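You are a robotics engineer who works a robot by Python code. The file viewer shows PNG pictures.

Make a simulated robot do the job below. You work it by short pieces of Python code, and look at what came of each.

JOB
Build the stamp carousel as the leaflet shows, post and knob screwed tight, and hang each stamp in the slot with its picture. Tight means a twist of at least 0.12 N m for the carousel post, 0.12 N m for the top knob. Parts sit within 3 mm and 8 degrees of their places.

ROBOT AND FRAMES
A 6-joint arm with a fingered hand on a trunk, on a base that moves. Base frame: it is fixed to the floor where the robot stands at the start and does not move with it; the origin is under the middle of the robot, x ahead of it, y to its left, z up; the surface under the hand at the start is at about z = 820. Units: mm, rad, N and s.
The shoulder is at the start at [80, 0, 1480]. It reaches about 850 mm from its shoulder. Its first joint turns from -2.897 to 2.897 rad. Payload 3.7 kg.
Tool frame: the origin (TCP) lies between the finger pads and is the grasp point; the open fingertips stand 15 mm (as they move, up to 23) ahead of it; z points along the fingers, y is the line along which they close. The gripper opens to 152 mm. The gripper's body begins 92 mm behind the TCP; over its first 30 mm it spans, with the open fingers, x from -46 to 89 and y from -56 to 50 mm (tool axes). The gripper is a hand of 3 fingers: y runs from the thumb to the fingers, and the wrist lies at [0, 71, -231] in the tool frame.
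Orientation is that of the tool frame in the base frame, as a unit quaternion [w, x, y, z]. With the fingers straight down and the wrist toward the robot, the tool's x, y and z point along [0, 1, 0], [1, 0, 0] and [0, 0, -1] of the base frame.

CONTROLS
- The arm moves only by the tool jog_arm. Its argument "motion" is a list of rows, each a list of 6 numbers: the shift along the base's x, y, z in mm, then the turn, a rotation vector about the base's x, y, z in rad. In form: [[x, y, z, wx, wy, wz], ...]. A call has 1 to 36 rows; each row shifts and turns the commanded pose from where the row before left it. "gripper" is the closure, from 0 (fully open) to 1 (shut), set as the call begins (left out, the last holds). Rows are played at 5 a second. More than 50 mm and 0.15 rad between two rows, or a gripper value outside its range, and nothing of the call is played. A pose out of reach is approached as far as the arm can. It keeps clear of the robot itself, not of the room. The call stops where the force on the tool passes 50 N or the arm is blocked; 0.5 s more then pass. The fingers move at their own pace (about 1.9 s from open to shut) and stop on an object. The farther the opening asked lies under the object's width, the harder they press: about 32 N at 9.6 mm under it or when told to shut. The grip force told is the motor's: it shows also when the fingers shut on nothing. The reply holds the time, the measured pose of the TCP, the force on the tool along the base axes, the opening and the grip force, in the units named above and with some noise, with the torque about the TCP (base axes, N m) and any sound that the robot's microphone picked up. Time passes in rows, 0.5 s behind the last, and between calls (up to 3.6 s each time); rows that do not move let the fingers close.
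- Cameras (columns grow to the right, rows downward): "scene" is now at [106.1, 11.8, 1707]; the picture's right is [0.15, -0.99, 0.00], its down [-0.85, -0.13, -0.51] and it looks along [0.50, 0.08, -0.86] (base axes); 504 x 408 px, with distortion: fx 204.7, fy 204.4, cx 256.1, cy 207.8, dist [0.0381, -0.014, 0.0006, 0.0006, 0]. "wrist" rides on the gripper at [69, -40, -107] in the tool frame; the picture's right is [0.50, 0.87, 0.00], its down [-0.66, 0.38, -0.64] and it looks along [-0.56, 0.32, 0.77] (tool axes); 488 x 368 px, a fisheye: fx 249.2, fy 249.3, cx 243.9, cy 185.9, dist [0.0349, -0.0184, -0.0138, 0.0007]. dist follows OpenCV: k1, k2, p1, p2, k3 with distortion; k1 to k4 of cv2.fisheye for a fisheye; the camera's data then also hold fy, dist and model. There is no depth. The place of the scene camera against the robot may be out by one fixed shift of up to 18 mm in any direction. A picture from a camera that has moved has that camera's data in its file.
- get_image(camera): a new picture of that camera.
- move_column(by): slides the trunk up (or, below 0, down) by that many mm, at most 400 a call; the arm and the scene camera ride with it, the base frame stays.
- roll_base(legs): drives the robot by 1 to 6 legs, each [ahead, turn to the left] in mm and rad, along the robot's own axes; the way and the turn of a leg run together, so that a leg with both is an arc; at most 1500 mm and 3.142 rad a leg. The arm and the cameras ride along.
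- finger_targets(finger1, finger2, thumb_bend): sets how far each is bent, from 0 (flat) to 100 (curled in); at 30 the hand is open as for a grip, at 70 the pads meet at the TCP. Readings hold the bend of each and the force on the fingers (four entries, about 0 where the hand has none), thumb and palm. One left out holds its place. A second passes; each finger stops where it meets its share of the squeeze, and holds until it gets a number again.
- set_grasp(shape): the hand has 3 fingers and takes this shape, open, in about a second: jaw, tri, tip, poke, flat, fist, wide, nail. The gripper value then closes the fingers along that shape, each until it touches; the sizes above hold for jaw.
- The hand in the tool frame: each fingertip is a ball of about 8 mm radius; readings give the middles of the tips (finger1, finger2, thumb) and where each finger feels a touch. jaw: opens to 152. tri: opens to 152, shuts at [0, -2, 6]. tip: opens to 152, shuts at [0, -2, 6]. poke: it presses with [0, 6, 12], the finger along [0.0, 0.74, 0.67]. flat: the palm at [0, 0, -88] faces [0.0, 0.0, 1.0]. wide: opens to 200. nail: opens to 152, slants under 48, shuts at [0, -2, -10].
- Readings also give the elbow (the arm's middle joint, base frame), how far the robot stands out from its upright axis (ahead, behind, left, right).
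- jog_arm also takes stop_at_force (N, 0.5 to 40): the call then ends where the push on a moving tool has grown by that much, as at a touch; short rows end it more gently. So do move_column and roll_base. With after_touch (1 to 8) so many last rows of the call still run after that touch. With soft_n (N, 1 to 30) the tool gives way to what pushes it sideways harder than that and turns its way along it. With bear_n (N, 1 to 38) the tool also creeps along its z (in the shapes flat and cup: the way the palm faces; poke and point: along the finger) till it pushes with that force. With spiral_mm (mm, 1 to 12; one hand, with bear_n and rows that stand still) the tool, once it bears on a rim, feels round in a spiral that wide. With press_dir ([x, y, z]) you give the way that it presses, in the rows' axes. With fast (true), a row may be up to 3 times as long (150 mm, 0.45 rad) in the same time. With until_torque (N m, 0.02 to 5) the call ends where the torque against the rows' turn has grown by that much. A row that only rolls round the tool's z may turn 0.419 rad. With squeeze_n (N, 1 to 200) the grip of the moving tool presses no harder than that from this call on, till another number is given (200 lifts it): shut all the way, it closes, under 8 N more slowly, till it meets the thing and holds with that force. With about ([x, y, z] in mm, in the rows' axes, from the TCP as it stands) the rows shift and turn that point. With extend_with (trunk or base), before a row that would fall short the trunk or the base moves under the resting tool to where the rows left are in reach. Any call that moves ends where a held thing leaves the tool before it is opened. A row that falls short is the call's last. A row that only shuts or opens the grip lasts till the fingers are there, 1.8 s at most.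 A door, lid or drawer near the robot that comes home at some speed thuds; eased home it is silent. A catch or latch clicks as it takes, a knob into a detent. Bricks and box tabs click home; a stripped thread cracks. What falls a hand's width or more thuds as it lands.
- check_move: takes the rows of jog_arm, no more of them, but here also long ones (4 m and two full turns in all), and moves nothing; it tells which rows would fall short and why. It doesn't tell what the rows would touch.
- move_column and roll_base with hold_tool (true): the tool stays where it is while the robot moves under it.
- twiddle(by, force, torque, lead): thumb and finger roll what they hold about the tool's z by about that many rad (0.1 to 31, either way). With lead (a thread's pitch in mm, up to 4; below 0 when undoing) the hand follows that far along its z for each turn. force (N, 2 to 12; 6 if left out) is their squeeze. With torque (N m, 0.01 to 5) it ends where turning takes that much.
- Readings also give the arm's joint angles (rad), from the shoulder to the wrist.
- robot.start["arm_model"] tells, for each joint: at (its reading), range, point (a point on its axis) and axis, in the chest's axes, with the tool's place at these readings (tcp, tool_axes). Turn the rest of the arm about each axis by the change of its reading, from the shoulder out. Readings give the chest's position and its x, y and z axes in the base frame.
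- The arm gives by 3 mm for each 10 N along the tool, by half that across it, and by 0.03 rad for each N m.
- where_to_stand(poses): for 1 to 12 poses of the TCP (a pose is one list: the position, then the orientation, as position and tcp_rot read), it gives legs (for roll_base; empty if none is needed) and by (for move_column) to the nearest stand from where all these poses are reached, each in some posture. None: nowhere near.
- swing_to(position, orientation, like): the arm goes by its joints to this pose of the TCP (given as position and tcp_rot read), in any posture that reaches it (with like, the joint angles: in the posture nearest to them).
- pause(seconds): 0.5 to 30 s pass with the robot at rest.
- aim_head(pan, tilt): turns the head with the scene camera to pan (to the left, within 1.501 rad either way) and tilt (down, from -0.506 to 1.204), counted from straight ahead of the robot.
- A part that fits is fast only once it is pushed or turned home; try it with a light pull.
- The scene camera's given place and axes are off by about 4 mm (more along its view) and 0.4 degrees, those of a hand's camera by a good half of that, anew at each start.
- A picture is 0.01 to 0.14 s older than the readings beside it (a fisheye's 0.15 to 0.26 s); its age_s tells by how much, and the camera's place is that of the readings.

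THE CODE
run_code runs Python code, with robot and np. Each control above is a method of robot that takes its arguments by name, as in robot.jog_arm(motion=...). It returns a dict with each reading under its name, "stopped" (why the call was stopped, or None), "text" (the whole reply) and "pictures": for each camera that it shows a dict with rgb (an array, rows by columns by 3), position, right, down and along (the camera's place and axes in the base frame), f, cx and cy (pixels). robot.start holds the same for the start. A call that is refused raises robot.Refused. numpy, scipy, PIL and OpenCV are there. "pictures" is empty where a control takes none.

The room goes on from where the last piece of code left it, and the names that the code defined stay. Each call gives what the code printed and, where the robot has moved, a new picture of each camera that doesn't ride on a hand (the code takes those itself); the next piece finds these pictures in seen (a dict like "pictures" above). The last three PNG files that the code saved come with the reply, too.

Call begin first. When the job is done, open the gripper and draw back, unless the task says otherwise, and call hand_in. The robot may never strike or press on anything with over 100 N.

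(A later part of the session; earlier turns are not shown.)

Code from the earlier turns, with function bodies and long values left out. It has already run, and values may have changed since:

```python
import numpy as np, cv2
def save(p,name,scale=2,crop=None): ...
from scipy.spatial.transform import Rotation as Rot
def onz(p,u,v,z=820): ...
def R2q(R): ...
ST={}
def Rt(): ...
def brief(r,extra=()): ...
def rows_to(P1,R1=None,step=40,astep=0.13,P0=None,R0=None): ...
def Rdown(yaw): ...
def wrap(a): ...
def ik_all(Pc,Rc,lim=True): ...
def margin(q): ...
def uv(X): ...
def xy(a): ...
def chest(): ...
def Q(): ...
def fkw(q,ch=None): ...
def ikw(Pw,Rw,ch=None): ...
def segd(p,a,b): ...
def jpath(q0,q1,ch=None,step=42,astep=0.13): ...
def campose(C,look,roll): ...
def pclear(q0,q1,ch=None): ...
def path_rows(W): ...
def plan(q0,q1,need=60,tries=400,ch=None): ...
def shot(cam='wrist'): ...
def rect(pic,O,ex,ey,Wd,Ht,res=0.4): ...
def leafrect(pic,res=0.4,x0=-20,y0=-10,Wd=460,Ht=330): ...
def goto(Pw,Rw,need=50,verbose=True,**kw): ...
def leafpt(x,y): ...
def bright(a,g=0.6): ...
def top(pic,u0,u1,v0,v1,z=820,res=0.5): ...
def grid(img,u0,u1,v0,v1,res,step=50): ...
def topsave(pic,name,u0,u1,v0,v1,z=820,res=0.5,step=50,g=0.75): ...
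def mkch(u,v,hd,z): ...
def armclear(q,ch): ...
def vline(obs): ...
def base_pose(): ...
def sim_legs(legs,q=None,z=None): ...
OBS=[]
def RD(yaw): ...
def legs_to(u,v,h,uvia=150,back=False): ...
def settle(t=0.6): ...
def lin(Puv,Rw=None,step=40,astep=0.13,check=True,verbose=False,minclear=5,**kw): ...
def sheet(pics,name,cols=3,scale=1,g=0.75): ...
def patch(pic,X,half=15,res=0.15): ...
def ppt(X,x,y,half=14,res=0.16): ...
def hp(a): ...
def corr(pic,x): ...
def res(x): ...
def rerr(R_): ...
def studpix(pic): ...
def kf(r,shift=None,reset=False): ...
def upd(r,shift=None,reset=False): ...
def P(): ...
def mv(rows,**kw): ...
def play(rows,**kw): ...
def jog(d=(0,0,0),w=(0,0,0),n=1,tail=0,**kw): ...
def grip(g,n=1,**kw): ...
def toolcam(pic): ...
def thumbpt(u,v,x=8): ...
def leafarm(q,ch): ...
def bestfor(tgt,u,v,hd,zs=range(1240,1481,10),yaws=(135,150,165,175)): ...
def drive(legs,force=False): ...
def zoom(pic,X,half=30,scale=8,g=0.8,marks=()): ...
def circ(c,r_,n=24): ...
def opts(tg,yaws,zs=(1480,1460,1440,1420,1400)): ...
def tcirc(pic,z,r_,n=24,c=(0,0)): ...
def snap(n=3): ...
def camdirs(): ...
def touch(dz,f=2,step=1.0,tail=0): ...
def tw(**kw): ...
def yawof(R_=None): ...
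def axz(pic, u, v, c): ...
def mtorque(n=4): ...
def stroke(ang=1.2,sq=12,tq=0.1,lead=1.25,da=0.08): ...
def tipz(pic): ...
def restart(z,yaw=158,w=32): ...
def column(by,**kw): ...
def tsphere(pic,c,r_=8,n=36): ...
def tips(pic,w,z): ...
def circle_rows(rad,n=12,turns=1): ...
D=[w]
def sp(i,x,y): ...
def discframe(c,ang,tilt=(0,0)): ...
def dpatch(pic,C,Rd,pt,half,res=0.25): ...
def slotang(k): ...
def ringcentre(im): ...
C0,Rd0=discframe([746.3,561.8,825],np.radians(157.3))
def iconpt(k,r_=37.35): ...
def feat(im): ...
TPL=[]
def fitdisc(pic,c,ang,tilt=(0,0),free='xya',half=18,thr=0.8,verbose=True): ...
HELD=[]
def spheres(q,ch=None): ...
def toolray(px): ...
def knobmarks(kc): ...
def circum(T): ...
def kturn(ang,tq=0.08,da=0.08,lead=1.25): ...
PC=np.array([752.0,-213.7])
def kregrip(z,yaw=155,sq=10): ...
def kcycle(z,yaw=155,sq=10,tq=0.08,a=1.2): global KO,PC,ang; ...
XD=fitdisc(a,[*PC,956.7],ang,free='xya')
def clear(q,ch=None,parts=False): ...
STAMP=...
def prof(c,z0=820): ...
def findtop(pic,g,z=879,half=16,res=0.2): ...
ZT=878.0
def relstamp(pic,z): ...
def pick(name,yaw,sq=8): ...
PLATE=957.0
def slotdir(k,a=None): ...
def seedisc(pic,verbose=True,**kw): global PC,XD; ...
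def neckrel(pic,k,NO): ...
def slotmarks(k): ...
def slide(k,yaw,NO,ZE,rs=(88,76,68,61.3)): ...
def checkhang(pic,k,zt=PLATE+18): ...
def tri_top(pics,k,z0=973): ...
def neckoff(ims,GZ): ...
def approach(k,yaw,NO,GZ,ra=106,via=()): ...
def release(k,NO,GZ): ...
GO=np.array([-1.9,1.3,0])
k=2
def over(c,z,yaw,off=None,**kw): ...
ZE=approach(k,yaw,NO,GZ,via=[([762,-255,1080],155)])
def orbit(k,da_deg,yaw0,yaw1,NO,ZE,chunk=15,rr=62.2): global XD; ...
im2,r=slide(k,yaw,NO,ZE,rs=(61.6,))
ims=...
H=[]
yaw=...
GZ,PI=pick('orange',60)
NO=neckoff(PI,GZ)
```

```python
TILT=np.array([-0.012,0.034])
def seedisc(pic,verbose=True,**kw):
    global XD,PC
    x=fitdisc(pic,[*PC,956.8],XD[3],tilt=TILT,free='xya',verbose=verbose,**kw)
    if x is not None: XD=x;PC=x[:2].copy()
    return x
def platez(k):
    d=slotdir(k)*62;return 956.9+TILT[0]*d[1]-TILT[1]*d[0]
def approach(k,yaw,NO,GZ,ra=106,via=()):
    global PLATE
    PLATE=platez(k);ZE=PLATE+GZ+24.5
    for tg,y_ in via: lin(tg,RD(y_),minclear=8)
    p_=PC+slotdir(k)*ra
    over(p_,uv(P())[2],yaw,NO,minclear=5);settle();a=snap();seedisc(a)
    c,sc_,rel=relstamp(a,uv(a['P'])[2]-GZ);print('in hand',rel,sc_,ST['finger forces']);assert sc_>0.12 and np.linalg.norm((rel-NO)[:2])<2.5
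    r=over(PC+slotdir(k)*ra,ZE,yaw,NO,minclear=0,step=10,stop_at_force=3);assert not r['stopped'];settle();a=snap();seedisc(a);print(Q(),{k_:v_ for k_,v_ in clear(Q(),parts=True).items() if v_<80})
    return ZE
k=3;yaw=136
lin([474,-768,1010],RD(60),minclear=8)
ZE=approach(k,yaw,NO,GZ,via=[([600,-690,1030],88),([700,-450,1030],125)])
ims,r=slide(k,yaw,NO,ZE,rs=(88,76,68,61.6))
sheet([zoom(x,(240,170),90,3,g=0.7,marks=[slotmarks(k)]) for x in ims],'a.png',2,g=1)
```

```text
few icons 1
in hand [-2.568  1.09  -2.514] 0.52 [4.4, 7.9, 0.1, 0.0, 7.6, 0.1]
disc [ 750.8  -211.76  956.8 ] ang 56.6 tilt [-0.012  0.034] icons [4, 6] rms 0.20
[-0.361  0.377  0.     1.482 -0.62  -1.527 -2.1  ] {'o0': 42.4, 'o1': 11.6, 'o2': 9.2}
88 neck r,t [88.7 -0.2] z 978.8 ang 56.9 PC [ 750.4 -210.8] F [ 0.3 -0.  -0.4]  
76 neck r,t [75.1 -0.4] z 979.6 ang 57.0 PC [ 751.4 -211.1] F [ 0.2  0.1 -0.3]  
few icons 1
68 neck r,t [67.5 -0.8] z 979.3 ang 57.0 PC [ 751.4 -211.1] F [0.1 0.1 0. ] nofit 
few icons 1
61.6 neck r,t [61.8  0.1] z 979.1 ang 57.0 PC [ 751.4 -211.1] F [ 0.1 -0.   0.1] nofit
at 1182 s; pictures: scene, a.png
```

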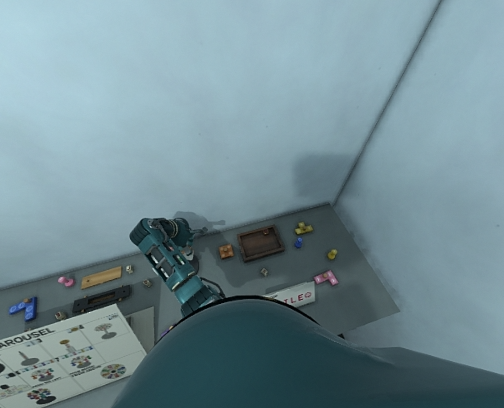

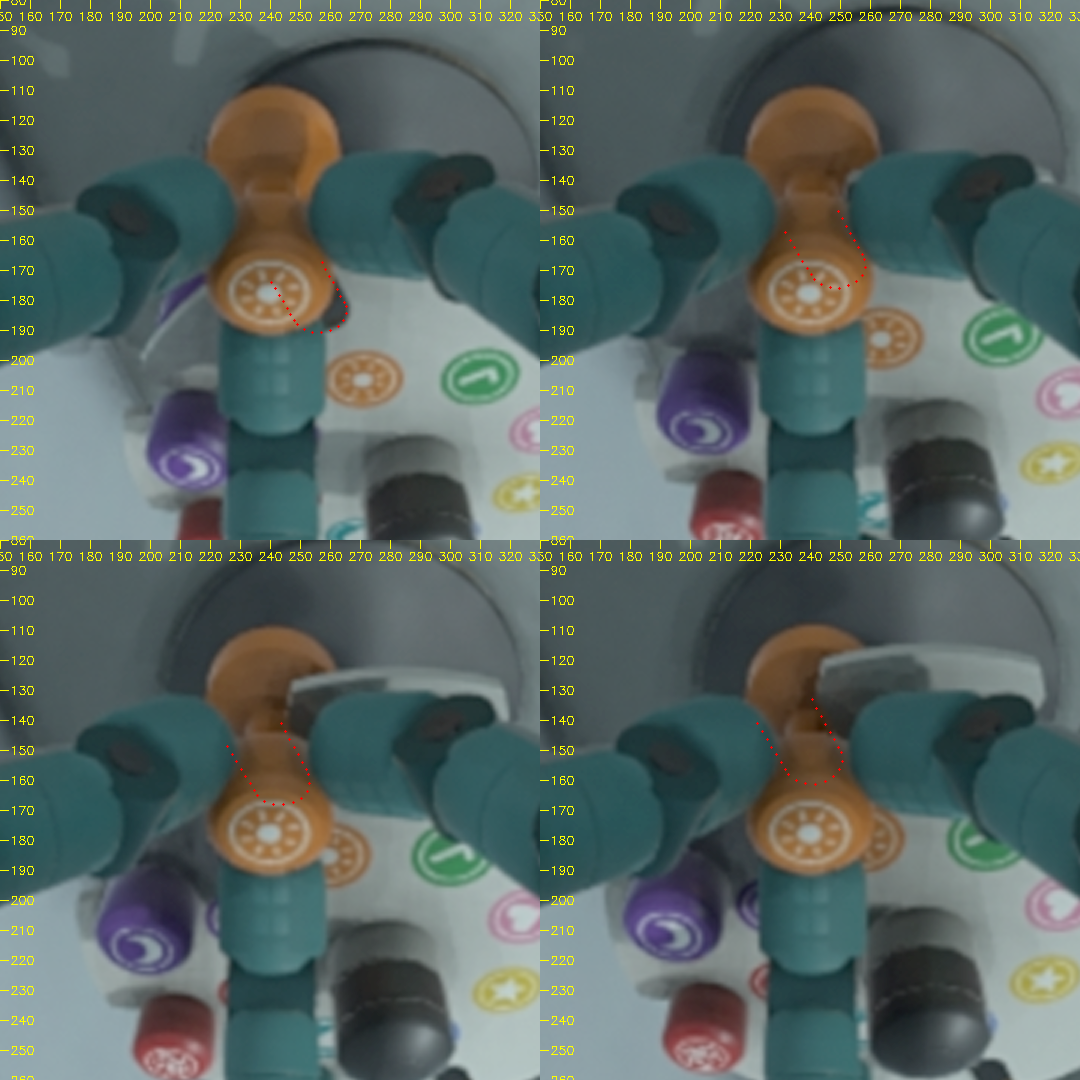

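```python
ims=release(k,NO,GZ)
def survey(n,poses=(([775,-170,1050],150),([745,-195,1050],130)),name='w.png'):
    global TILT
    p_=uv(P());lin([p_[0],p_[1],1048],minclear=3);grip(1-100/152);H=[];tl=[]
    for tg,yaw in poses:
        lin(tg,RD(yaw),minclear=8);settle();H.append(snap());x=fitdisc(H[-1],[*PC,956.8],XD[3],free='all',half=22,thr=0.75)
        if x is not None: tl.append(x[4:])
    if tl: TILT=np.mean(tl,0)
    for a in H:
        seedisc(a,thr=0.75);print([tuple(float(x_) for x_ in checkhang2(a,j)) for j in range(n)])
    sheet(H,name,2,1.6);return H
def checkhang2(pic,k):
    C,Rd=discframe(XD[:3],XD[3],TILT);g=uv(C+Rd@np.r_[iconpt(k,61),17.4]);c,sc_,_=findtop(pic,g[:2],g[2],half=14)
    l=Rd.T@(xy([*c,g[2]])-C);d=iconpt(k,1)
    return round(l[:2]@d,1),round(l[:2]@np.array([-d[1],d[0]]),1),sc_
H=survey(4)
```

```text
down [ 763.583 -273.711  971.736] [ 0.087 -0.07  -0.09 ] 
disc [ 750.56 -211.86  956.8 ] ang 55.7 tilt [-0.012  0.034] icons [2, 6] rms 0.46
hangs at r,t (np.float64(61.9), np.float64(2.0), 0.41) 
disc [ 750.63 -213.3   956.88] ang 56.5 tilt [-0.01   0.042] icons [0, 1, 2, 4, 5, 6, 7] rms 0.08
disc [ 751.27 -213.54  955.82] ang 56.3 tilt [0.004 0.032] icons [0, 1, 2, 4, 5, 6, 7] rms 0.06
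disc [ 750.6  -213.35  956.8 ] ang 56.4 tilt [-0.003  0.037] icons [0, 1, 2, 4, 5, 6, 7] rms 0.11
[(59.9, 0.2, 0.45), (60.7, -0.4, 0.43), (60.1, 0.3, 0.47), (57.1, 5.9, 0.0)]
disc [ 751.08 -213.73  956.8 ] ang 56.4 tilt [-0.003  0.037] icons [0, 1, 2, 4, 5, 6, 7] rms 0.13
[(59.9, 0.2, 0.32), (60.3, -0.5, 0.28), (59.7, 0.1, 0.38), (60.3, 0.5, 0.43)]
at 1195 s; pictures: scene, w.png
```

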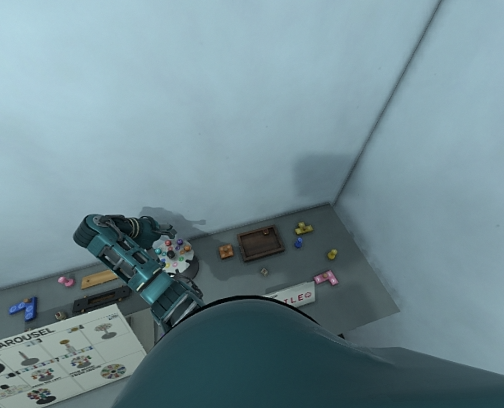

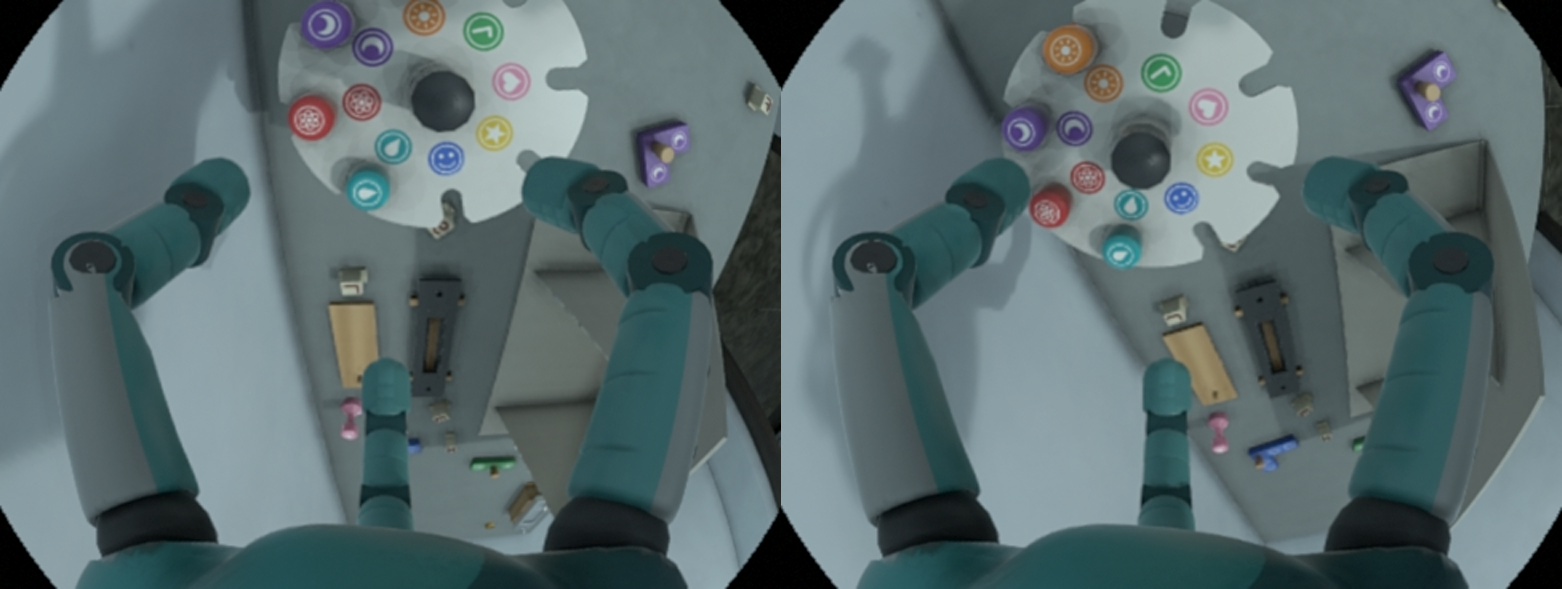

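```python
x,y,a_,b_=ringcentre(dpatch(D[3],C0,Rd0,iconpt(3),13));TPL[3]=feat(dpatch(D[3],C0,Rd0,iconpt(3)+[x*0.25-13,13-y*0.25],18))[30:115,30:115].copy()
grip(1-36/152)
lin([690,-440,1080],RD(125),minclear=8)
L=legs_to(60,540,0.0,uvia=60,back=True);print(np.round(L,2),sim_legs(L))
drive(L)
a=snap();save(bright(a['rgb'],0.8),'w.png')
```

```text
[[-189.65    0.  ]
 [   0.     -1.57]
 [-957.52    0.  ]
 [   0.      1.57]] (array([ 60., 540.,   0.]), {'back': 193, 'side': 150, 'table': 246, 'leaf': 91, 'self': 155, 'o0': 202, 'o1': 174, 'o2': 168, 'o3': 164, 'o4': 159, 'o5': 156, 'o6': 155, 'o7': 154, 'o8': 154, 'o9': 154, 'o10': 216, 'o11': 216, 'o12': 216, 'o13': 216}, 141)
legs [[-189.65, 0.0], [0.0, -1.57], [-957.52, 0.0], [0.0, 1.57]] -> [ 60. 540.   0.] {'back': 193, 'side': 150, 'table': 246, 'leaf': 91, 'self': 155, 'o0': 202, 'o1': 174, 'o2': 168, 'o3': 164, 'o4': 159, 'o5': 156, 'o6': 155, 'o7': 154, 'o8': 154, 'o9': 154, 'o10': 216, 'o11': 216, 'o12': 216, 'o13': 216} col 141
base [ 71.65 542.23  -0.04] tcp [ 509.579  505.002 1082.2  ]
at 1214 s; pictures: scene, w.png
```

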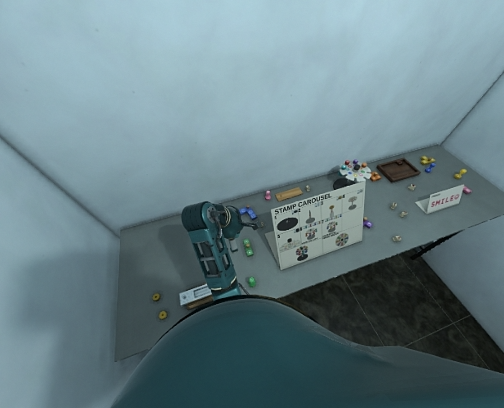

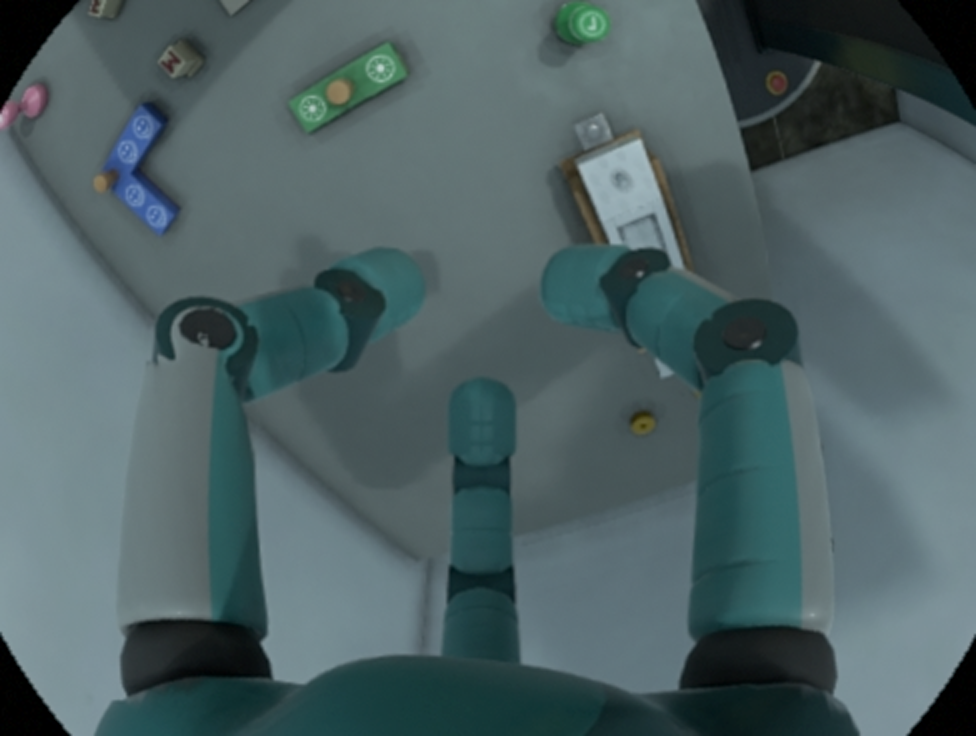

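```python
g=uv(onz(a,593/2,23/2,ZT))[:2];print(g,findtop(a,g,ZT));STAMP['green']=tuple(g)
OBS+= [(450,v_,38,875) for v_ in (560,620,680)]
opts([*g,875],(110,120,130),zs=(1478,))
over(g,990,118,minclear=8)
over(g,930,118,minclear=8);settle();print(Q(),{k_:v_ for k_,v_ in clear(Q(),parts=True).items() if v_<80})
GZ,PI=pick('green',118)
NO=neckoff(PI,GZ);print(NO,GZ);HELD[:]=[([0,0,47],15),([0,0,25],8)]
```

```text
[417.522 461.047] (array([411.522, 454.447]), 0.24, 6.5)
[np.float64(417.52227066434585), np.float64(461.04718359957195), 875] 110 1478: m0.67 q4 1.75 q7 -1.9 leaf 84 back 435
[np.float64(417.52227066434585), np.float64(461.04718359957195), 875] 120 1478: m0.79 q4 1.78 q7 -2.1 leaf 84 back 437
[np.float64(417.52227066434585), np.float64(461.04718359957195), 875] 130 1478: m0.75 q4 1.80 q7 -2.3 leaf 87 back 435
[ 0.044 -0.192  0.     1.998 -0.579 -1.407 -2.162] {'self': 13.2, 'o14': 57.8}
seen [420.122 461.047] 0.48
near [420.722 461.247] 0.57
around [420.239 461.221] 0.65 rel [-1.362  1.759 -2.76 ]
closed (array([420.039, 461.021]), 0.7, array([-1.089,  1.677, -2.759])) 17.8 [6.9, 7.4, 0.0, 0.0, 6.3, 0.1] (array([-0.02 ,  0.794]), np.float64(17.203733169440117))
lifted (array([420.209, 461.253]), 0.69, array([-1.264,  1.586, -2.759])) [7.6, 7.5, 0.1, 0.1, 6.4, 0.0] [-0.62, -0.11, 0.28]
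[-0.988  1.629  0.   ] -2.7507130867167007
at 1224 s; pictures: scene, a.png
```

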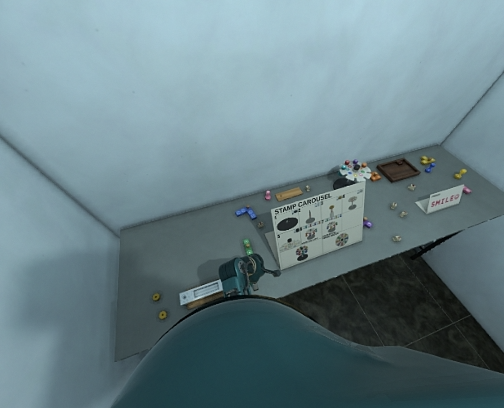

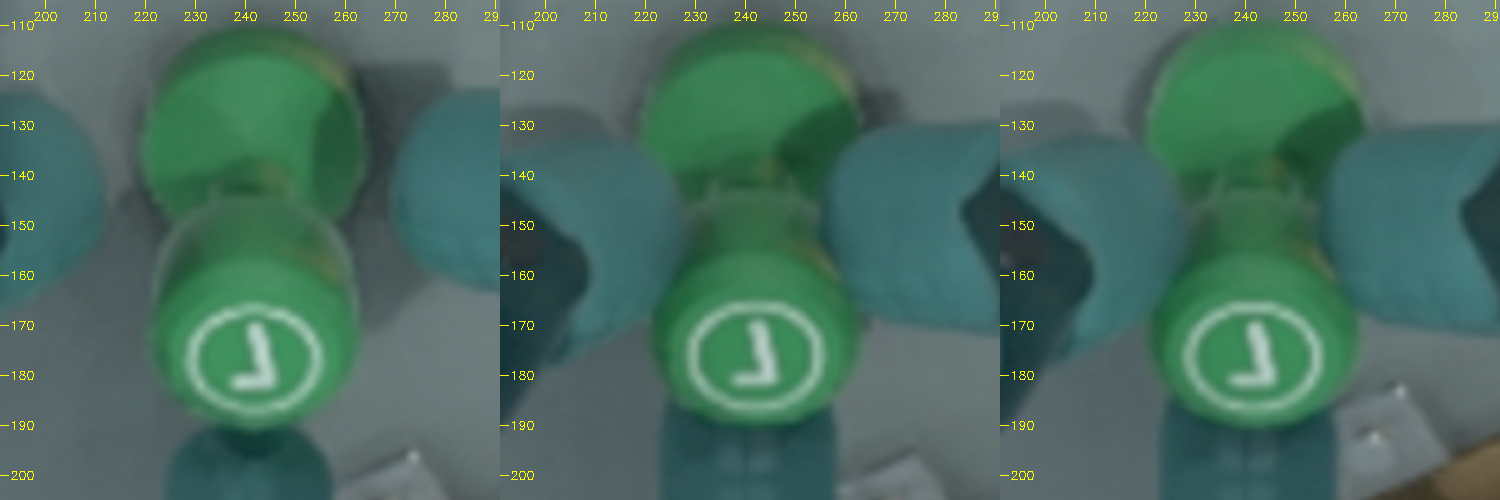

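```python
lin([430,470,960],RD(118),minclear=8,step=25)
lin([490,500,1075],RD(125),minclear=8,step=25)
def travel(u,v,h,uvia=60,back=False):
    L=legs_to(u,v,h,uvia=uvia,back=back);e,wst,col=sim_legs(L);print({k_:v_ for k_,v_ in wst.items() if v_<100},col)
    def dr(legs):
        e,wst,col=sim_legs(legs);assert min(v_ for k_,v_ in wst.items() if k_!='self')>30 and col>20,(wst,col)
        r=upd(robot.roll_base(legs=[[float(a),float(b)] for a,b in legs]),reset=True)
        if r['stopped']: print('STOPPED',r['stopped'])
        upd(robot.pause(seconds=1.5),reset=True);print('base',np.round(base_pose(),2),'tcp',uv(P()))
    dr(L[:-1]);u0,v0,h0=base_pose();dr([(0,h-h0),((u-u0)/np.cos(h),0)]);settle(1.0)
travel(245,-380,0.0)
k=4;yaw=142
H=[]
lin([720,-260,1080],RD(142),minclear=8);settle();a=snap();seedisc(a,thr=0.75,half=22)
save(bright(a['rgb'],0.8),'w.png')
```

```text
{'leaf': 95} 141
base [  77.98 -374.26    0.03] tcp [ 498.979 -390.266 1074.7  ]
base [ 248.19 -374.14    0.  ] tcp [ 668.606 -400.96  1074.6  ]
few icons 1
at 1248 s; pictures: scene, w.png
```

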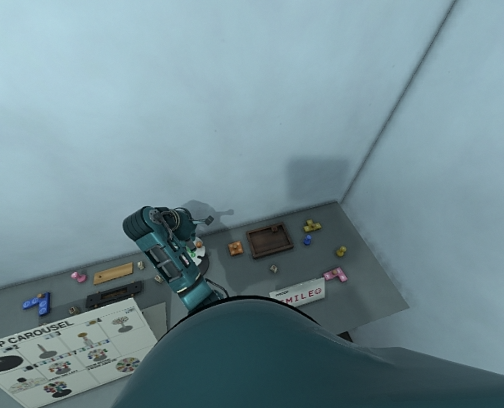

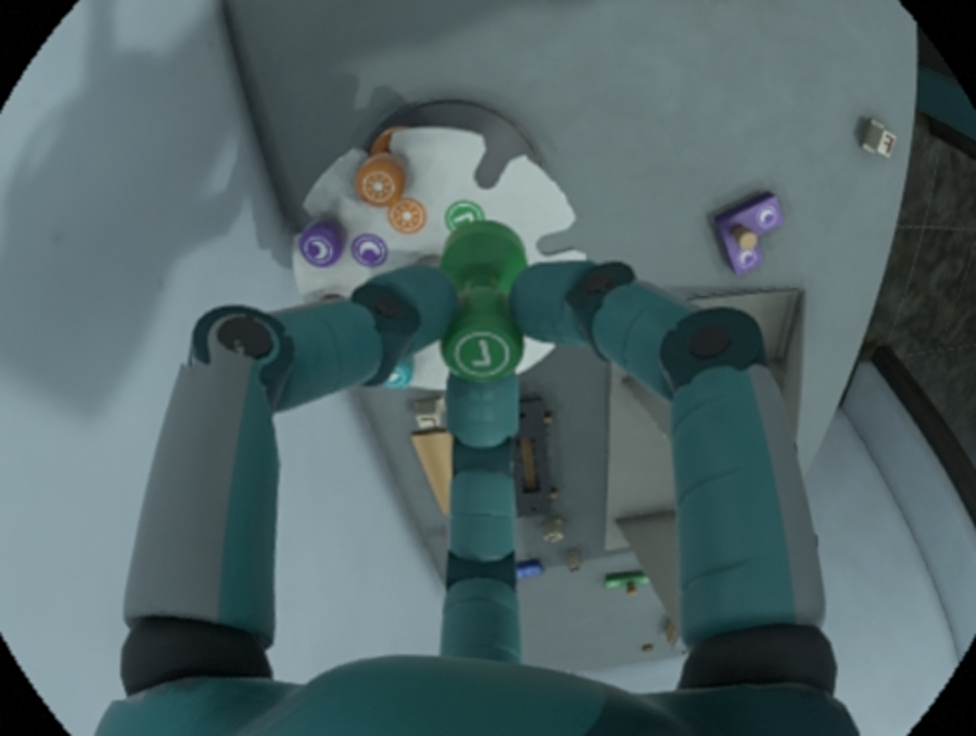

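```python
def scores(pic):
    C,Rd=discframe(XD[:3],XD[3],TILT);o=[]
    for j in range(8):
        m=cv2.matchTemplate(feat(dpatch(pic,C,Rd,iconpt(j),18)),TPL[j],cv2.TM_CCOEFF_NORMED);_,sc_,_,l=cv2.minMaxLoc(m);o.append((round(sc_,2),(np.array(l)-30).tolist()))
    return o
print(scores(a))
lin([765,-160,1080],RD(150),minclear=8);settle();b=snap();print(scores(b));seedisc(b,thr=0.72);fitdisc(b,[*PC,956.8],XD[3],free='all',thr=0.72)
sheet([np.clip(128+t*150,0,255).astype(np.uint8) for t in TPL],'a.png',8,2)
save(bright(b['rgb'],0.8),'w.png')
```

```text
[(0.32, [13, -11]), (0.46, [8, -30]), (0.97, [0, 1]), (0.64, [0, 0]), (0.58, [0, 1]), (0.27, [6, 29]), (0.21, [29, 8]), (0.08, [-3, 29])]
[(0.99, [-2, 2]), (0.96, [-2, 2]), (0.96, [-1, 2]), (0.37, [8, -5]), (0.75, [0, 2]), (0.99, [-2, 2]), (0.99, [-2, 2]), (0.99, [-2, 3])]
disc [ 751.34 -214.3   956.8 ] ang 56.3 tilt [-0.003  0.037] icons [0, 1, 2, 4, 5, 6, 7] rms 0.09
disc [ 751.24 -214.23  956.37] ang 56.4 tilt [-0.02   0.028] icons [0, 1, 2, 4, 5, 6, 7] rms 0.07
at 1250 s; pictures: scene, a.png, w.png
```

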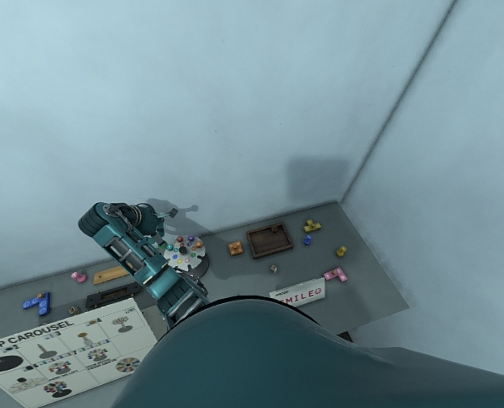

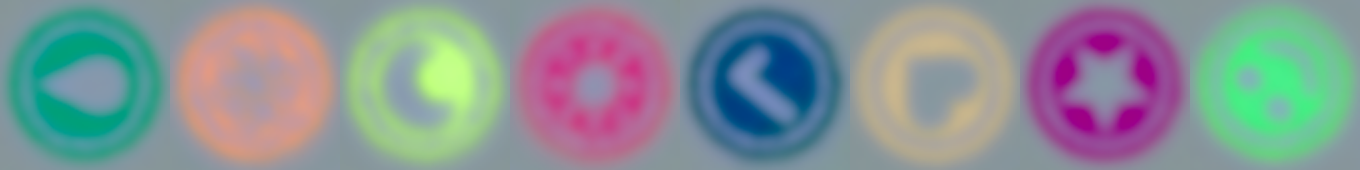

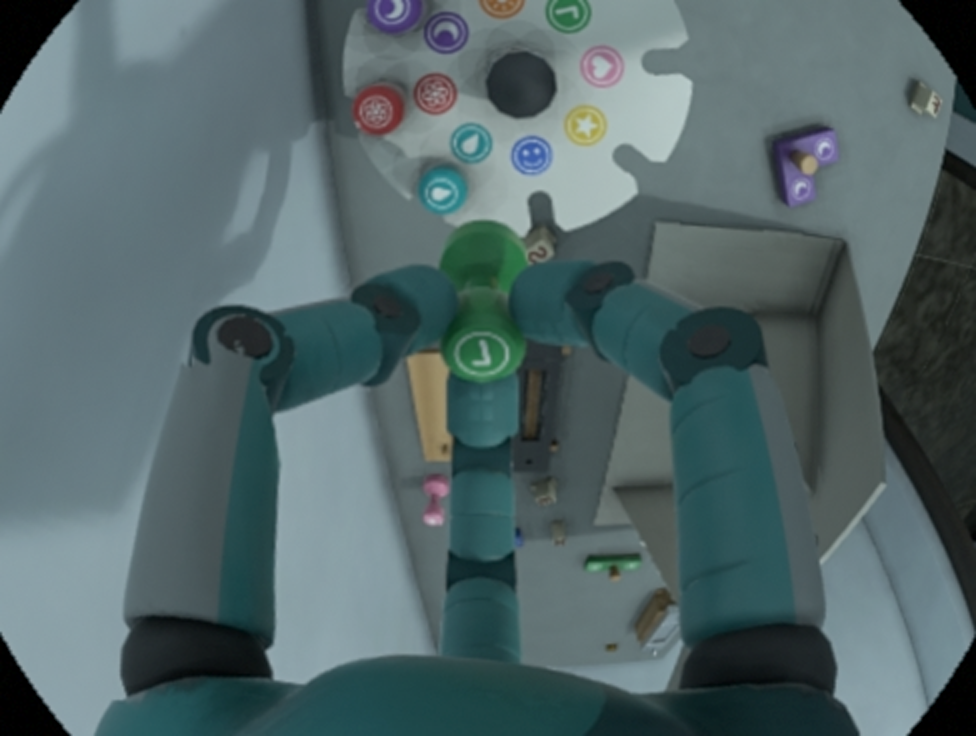

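```python
PC0=PC.copy()
ZE=approach(k,yaw,NO,GZ,via=[([715,-265,1080],142)])
ims,r=slide(k,yaw,NO,ZE,rs=(88,76,68,62.3))
print(PC-PC0)
sheet([zoom(x,(240,170),90,3,g=0.7,marks=[slotmarks(k)]) for x in ims],'a.png',2,g=1)
```

```text
few icons 1
in hand [-1.537  0.955 -2.752] 0.68 [6.7, 7.6, 0.1, 0.1, 6.4, 0.1]
disc [ 752.39 -212.63  956.8 ] ang 56.7 tilt [-0.003  0.037] icons [1, 2, 4, 7] rms 0.34
[-0.356  0.119  0.     1.857 -0.583 -1.567 -2.238] {'o0': 44.2, 'o1': 11.8, 'o2': 10.5}
88 neck r,t [89.3  0.7] z 980.1 ang 56.3 PC [ 752.6 -211.6] F [-0.3  0.2  0. ]  
76 neck r,t [75.7  0.9] z 979.8 ang 55.7 PC [ 752.2 -210.8] F [-0.2 -0.3 -0.2]  
few icons 1
68 neck r,t [68.3 -0.1] z 979.8 ang 55.7 PC [ 752.2 -210.8] F [-0.1 -0.1 -0.4] nofit 
few icons 1
62.3 neck r,t [62.7  0.1] z 979.8 ang 55.7 PC [ 752.2 -210.8] F [ 0.2  0.2 -0.2] nofit 
[0.907 3.54 ]
at 1267 s; pictures: scene, a.png
```

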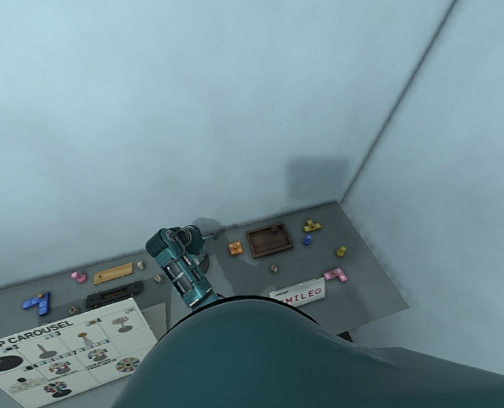

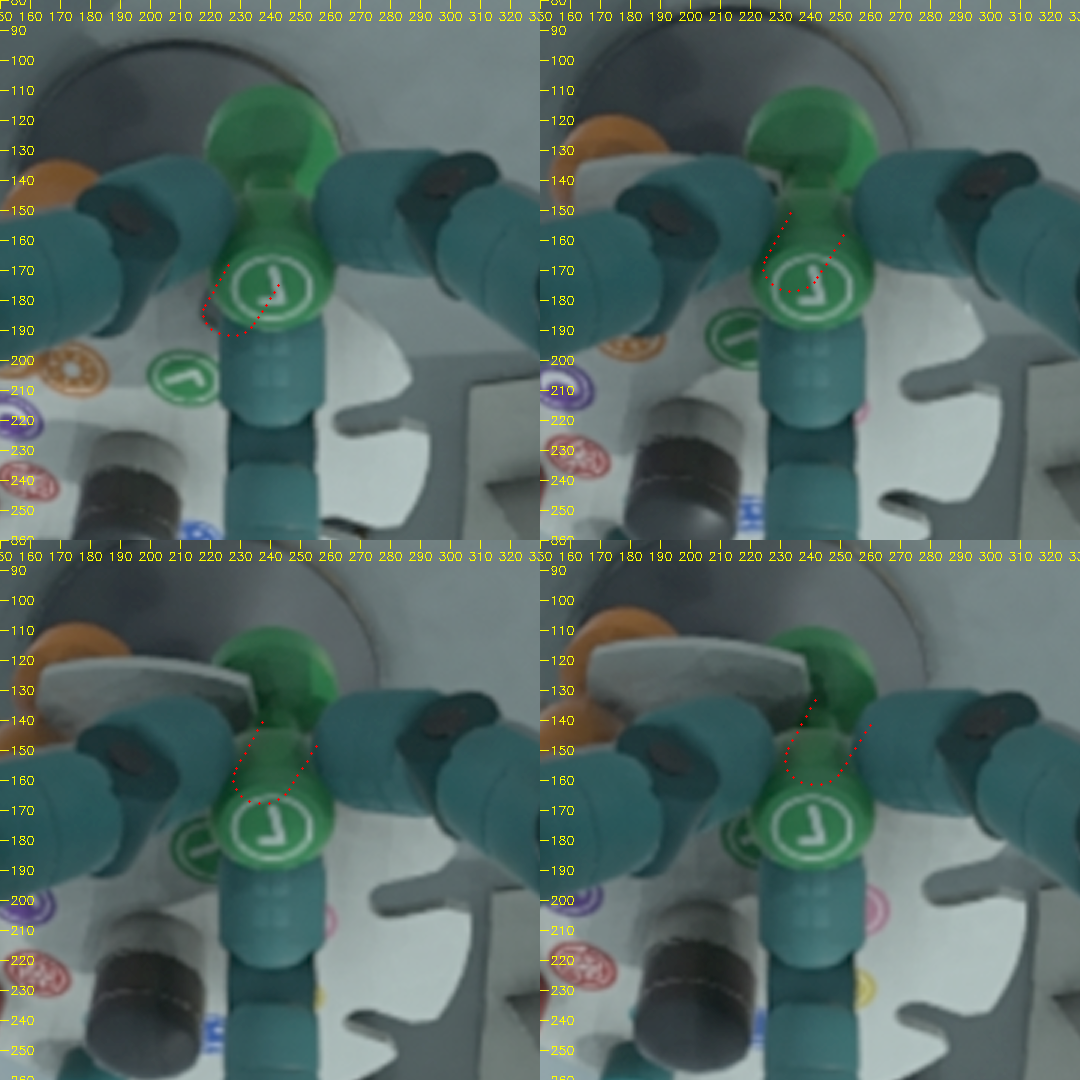

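```python
ims=release(k,NO,GZ)
H=survey(5,poses=(([740,-225,1050],135),([750,-190,1050],150)))
```

```text
down [ 718.005 -264.279  972.818] [ 0.087  0.073 -0.07 ] 
disc [ 751.92 -211.95  956.8 ] ang 57.3 tilt [-0.003  0.037] icons [1, 5] rms 0.32
hangs at r,t (np.float64(62.7), np.float64(0.8), 0.51) 
disc [ 751.16 -213.07  956.06] ang 56.0 tilt [0.026 0.02 ] icons [0, 1, 2, 3, 4, 5, 6, 7] rms 0.15
disc [ 751.55 -213.39  956.36] ang 56.2 tilt [0.018 0.029] icons [0, 1, 2, 3, 4, 5, 6, 7] rms 0.17
disc [ 751.09 -213.39  956.8 ] ang 56.1 tilt [0.022 0.024] icons [0, 1, 2, 3, 4, 5, 6, 7] rms 0.16
[(59.6, 0.3, 0.24), (60.5, -0.5, 0.25), (60.1, 0.3, 0.32), (60.6, 1.1, 0.4), (61.2, 0.8, 0.5)]
disc [ 751.57 -213.49  956.8 ] ang 56.1 tilt [0.022 0.024] icons [0, 1, 2, 3, 4, 5, 6, 7] rms 0.13
[(59.7, 0.1, 0.38), (60.5, -0.3, 0.36), (60.1, 0.6, 0.44), (60.4, 1.1, 0.32), (61.2, 0.8, 0.58)]
at 1280 s; pictures: scene, w.png
```

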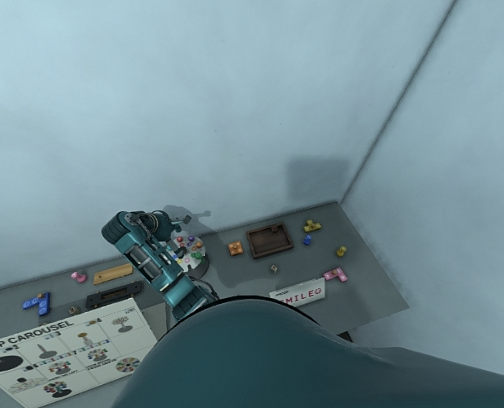

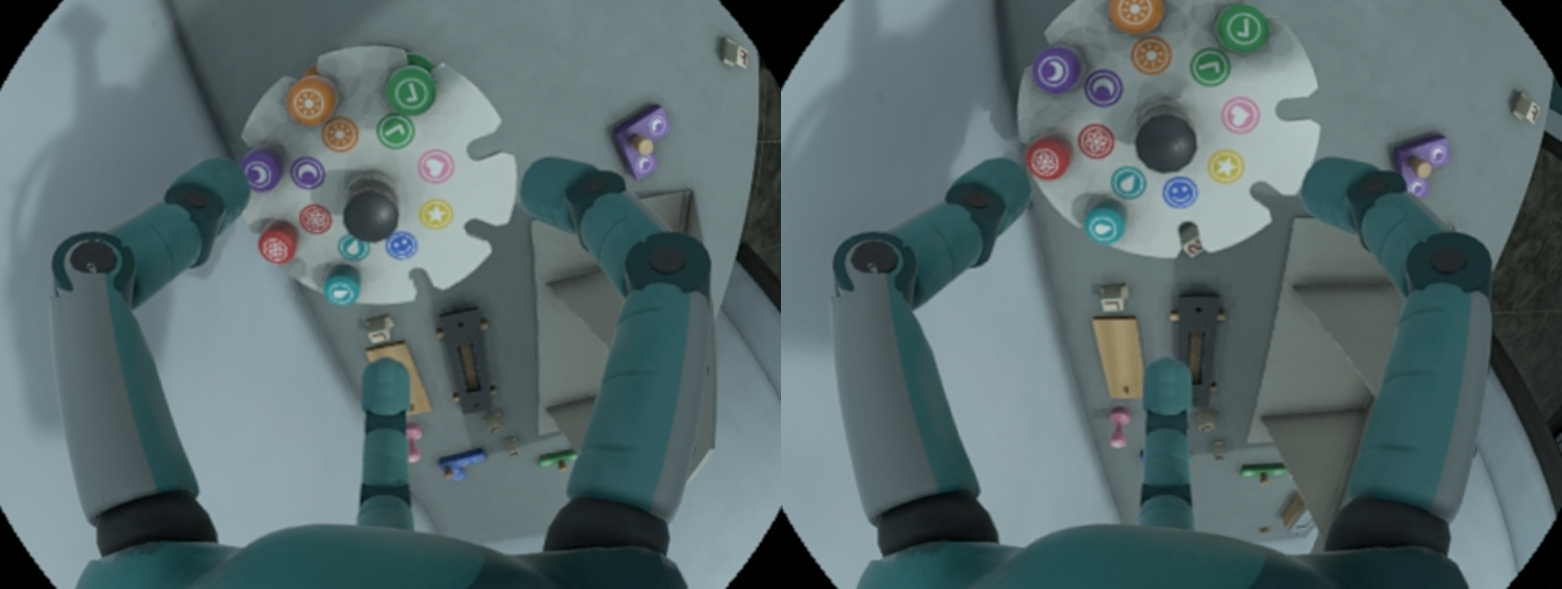

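```python
STAMP['pink']=(827.0,235.0)
for u_ in (280,320):
  for v_ in (-40,60,380,440,500):
    print(u_,v_,bestfor([827,235,875],u_,v_,0.0,zs=range(1400,1481,10),yaws=(100,110,120,130,140)),bestfor([827,235,875],u_,v_,0.0,zs=(1478,),yaws=(100,110,120,130,140)))
```

```text
280 -40 (50, 1400, 140, np.float64(0.54)) (-1000000000.0,)
280 60 (60, 1470, 140, np.float64(0.67)) (55, 1478, 140, np.float64(0.58))
280 380 (62, 1480, 100, np.float64(0.66)) (64, 1478, 100, np.float64(0.68))
280 440 (67, 1470, 110, np.float64(0.72)) (64, 1478, 120, np.float64(0.74))
280 500 (67, 1440, 110, np.float64(0.72)) (49, 1478, 130, np.float64(0.53))
320 -40 (56, 1440, 140, np.float64(0.64)) (-1000000000.0,)
320 60 (65, 1480, 120, np.float64(0.7)) (64, 1478, 120, np.float64(0.72))
320 380 (44, 1480, 100, np.float64(1.0)) (42, 1478, 100, np.float64(1.01))
320 440 (63, 1480, 100, np.float64(0.9)) (61, 1478, 100, np.float64(0.91))
320 500 (75, 1480, 110, np.float64(0.79)) (77, 1478, 110, np.float64(0.8))
at 1280 s; pictures: none, as the robot has not moved
```

```python
grip(1-36/152)
lin([680,-400,1078],RD(128),minclear=8)
travel(300,485,0.0,back=True)
lin([790,330,1020],RD(115),minclear=12)
over(STAMP['pink'],935,115,minclear=12);settle();print(Q(),{k_:v_ for k_,v_ in clear(Q(),parts=True).items() if v_<90})
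opts([*STAMP['pink'],875],(115,),zs=(1478,))
a=snap();print(findtop(a,STAMP['pink'],ZT));save(bright(a['rgb'],0.8),'w.png')
```

```text
{'leaf': 75} 91
base [ 55.47 495.38   0.01] tcp [ 488.533  476.48  1076.6  ]
base [299.79 496.28   0.01] tcp [ 733.933  474.803 1075.8  ]
[ 0.459  0.518  0.     1.066 -0.482 -1.065 -2.332] {'back': 30.8, 'leaf': 79.8}
[827.0, 235.0, 875] 115 1478: m0.62 q4 0.66 q7 -2.1 leaf 83 back 28
(array([826.6, 234.8]), 0.18, 6.75)
at 1306 s; pictures: scene, w.png
```

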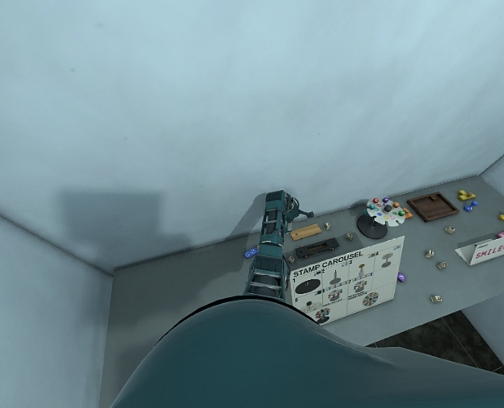

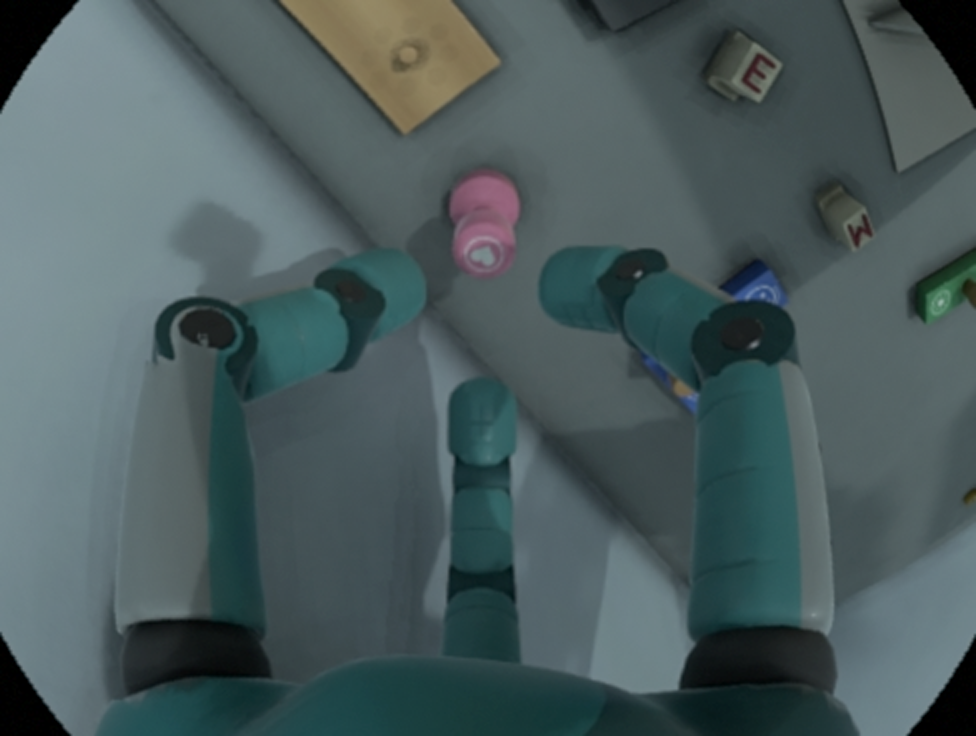

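```python
def pick(name,yaw,sq=8,thr=0.12):
    c=np.array(STAMP[name],float);ims=[]
    a=snap();c,sc_,_=findtop(a,c,ZT,half=20);print('seen',c,sc_);assert sc_>thr
    over(c,896,yaw,minclear=5,step=15);settle();a=snap();c2,sc_,_=findtop(a,c,ZT);print('near',c2,sc_);assert sc_>thr and np.linalg.norm(c2-c)<3.5
    r=over(c2,875.5,yaw,minclear=5,step=6,stop_at_force=2.5);assert not r['stopped'];settle()
    for it in range(3):
        a=snap();c3,sc_,rel=relstamp(a,ZT);print('around',c3,sc_,'rel',rel);assert sc_>thr
        d=uv(Rt()@(rel-GO));d[2]=0
        if np.linalg.norm(d)<0.8 or it==2: break
        jog(d);settle()
    ims.append(a)
    r=grip(1.0,4,squeeze_n=4);r=grip(1.0,4,squeeze_n=sq);b=snap();ims.append(b);z0=uv(P())[2]
    print('closed',relstamp(b,ZT),r['grip_width'],r['finger forces'],circum(r['fingertips']))
    r=jog([0,0,20],n=4,tail=2);b=snap();ims.append(b);rel=relstamp(b,ZT+uv(P())[2]-z0);print('lifted',rel,r['finger forces'])
    sheet([zoom(x,(241,155),50,5,g=0.7) for x in ims],'a.png',3,g=1)
    return z0-ZT,ims
GZ,PI=pick('pink',115)
NO=neckoff(PI,GZ);print(NO,GZ);HELD[:]=[([0,0,47],15),([0,0,25],8)]
```

```text
seen [826.6 234.8] 0.18
near [827.  234.2] 0.21
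around [826.843 234.015] 0.23 rel [-1.676  1.204 -2.279]
closed (array([827.043, 233.215]), 0.25, array([-1.52 ,  0.394, -2.277])) 19.4 [7.2, 7.0, 0.1, 0.1, 6.6, 0.0] (array([-0.717, -0.081]), np.float64(17.44851147368176))
lifted (array([826.756, 233.837]), 0.25, array([-1.436,  0.214, -2.277])) [7.1, 7.1, 0.1, 0.0, 6.5, 0.1]
[-1.196  0.461  0.   ] -2.283030794145475
at 1314 s; pictures: scene, a.png
```

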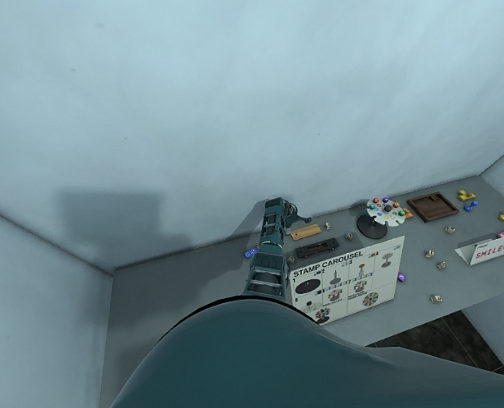

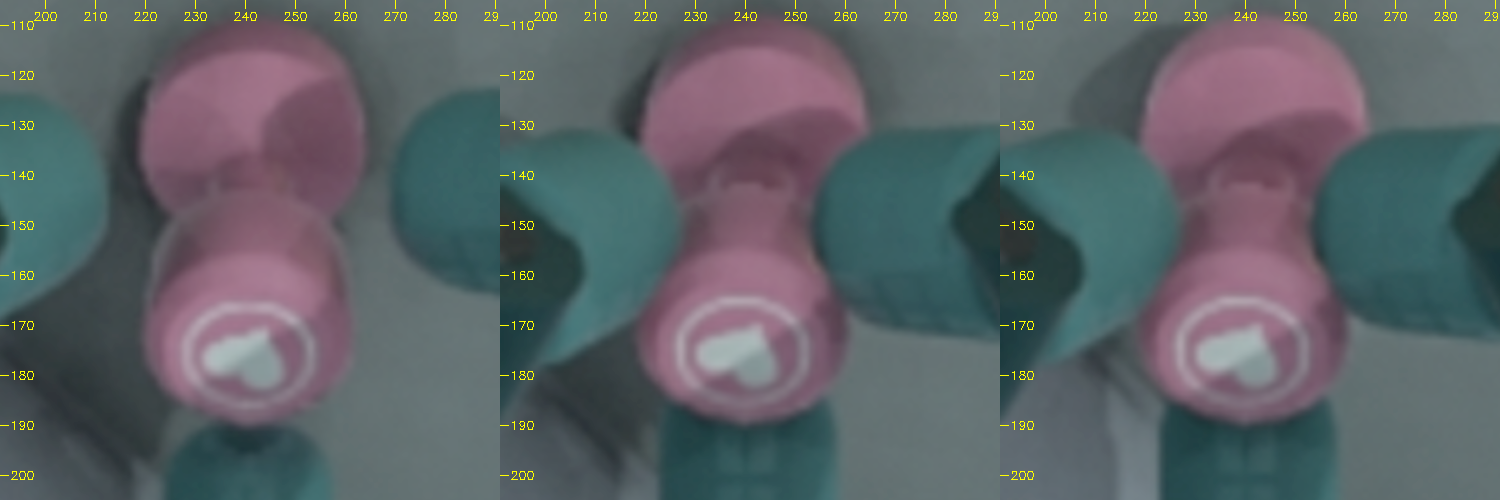

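```python
lin([820,240,990],RD(115),minclear=12,step=25)
lin([790,340,1030],RD(118),minclear=12,step=25)
lin([735,480,1078],RD(128),minclear=12,step=25)
travel(250,-415,0.0)
lin([765,-160,1080],RD(155),minclear=8);settle();b=snap();seedisc(b,thr=0.72,half=22);PC0=PC.copy()
k=5;yaw=163
ZE=approach(k,yaw,NO,GZ)
ims,r=slide(k,yaw,NO,ZE,rs=(88,76,68,61.5))
print(PC-PC0)
sheet([zoom(x,(220,160),90,3,g=0.7,marks=[slotmarks(k)]) for x in ims],'a.png',2,g=1)
```

```text
{'leaf': 70} 116
base [  66.37 -412.68    0.01] tcp [ 499.108 -429.259 1079.8  ]
base [ 253.15 -412.53   -0.  ] tcp [ 685.169 -432.943 1079.7  ]
disc [ 750.83 -214.37  956.8 ] ang 56.2 tilt [0.022 0.024] icons [0, 1, 2, 4, 5, 6, 7] rms 0.13
disc [ 753.06 -213.08  956.8 ] ang 56.1 tilt [0.022 0.024] icons [1, 2, 3, 4, 5, 6, 7] rms 0.21
in hand [-1.761 -0.312 -2.283] 0.23 [4.5, 7.7, 0.0, 0.1, 7.5, 0.0]
disc [ 753.11 -212.59  956.8 ] ang 56.0 tilt [0.022 0.024] icons [2, 3] rms 0.00
[-0.674  0.086  0.     1.897 -0.559 -1.543 -2.281] {'leaf': 75.1, 'o0': 44.7, 'o1': 11.3, 'o2': 8.6}
88 neck r,t [87.3  0.9] z 979.7 ang 55.9 PC [ 752.9 -212.1] F [ 0.2  0.2 -0.2]  
76 neck r,t [75.3 -0.5] z 980.7 ang 56.0 PC [ 752.7 -212.7] F [ 0.1 -0.1 -0.5]  
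68 neck r,t [68.3  0.2] z 980.1 ang 56.0 PC [ 752.9 -212.2] F [ 0.3 -0.1 -0.2]  
61.5 neck r,t [61.  -0.9] z 980.6 ang 56.0 PC [ 752.5 -212.8] F [-0.2 -0.1  0. ]  
[1.676 1.551]
at 1357 s; pictures: scene, a.png
```

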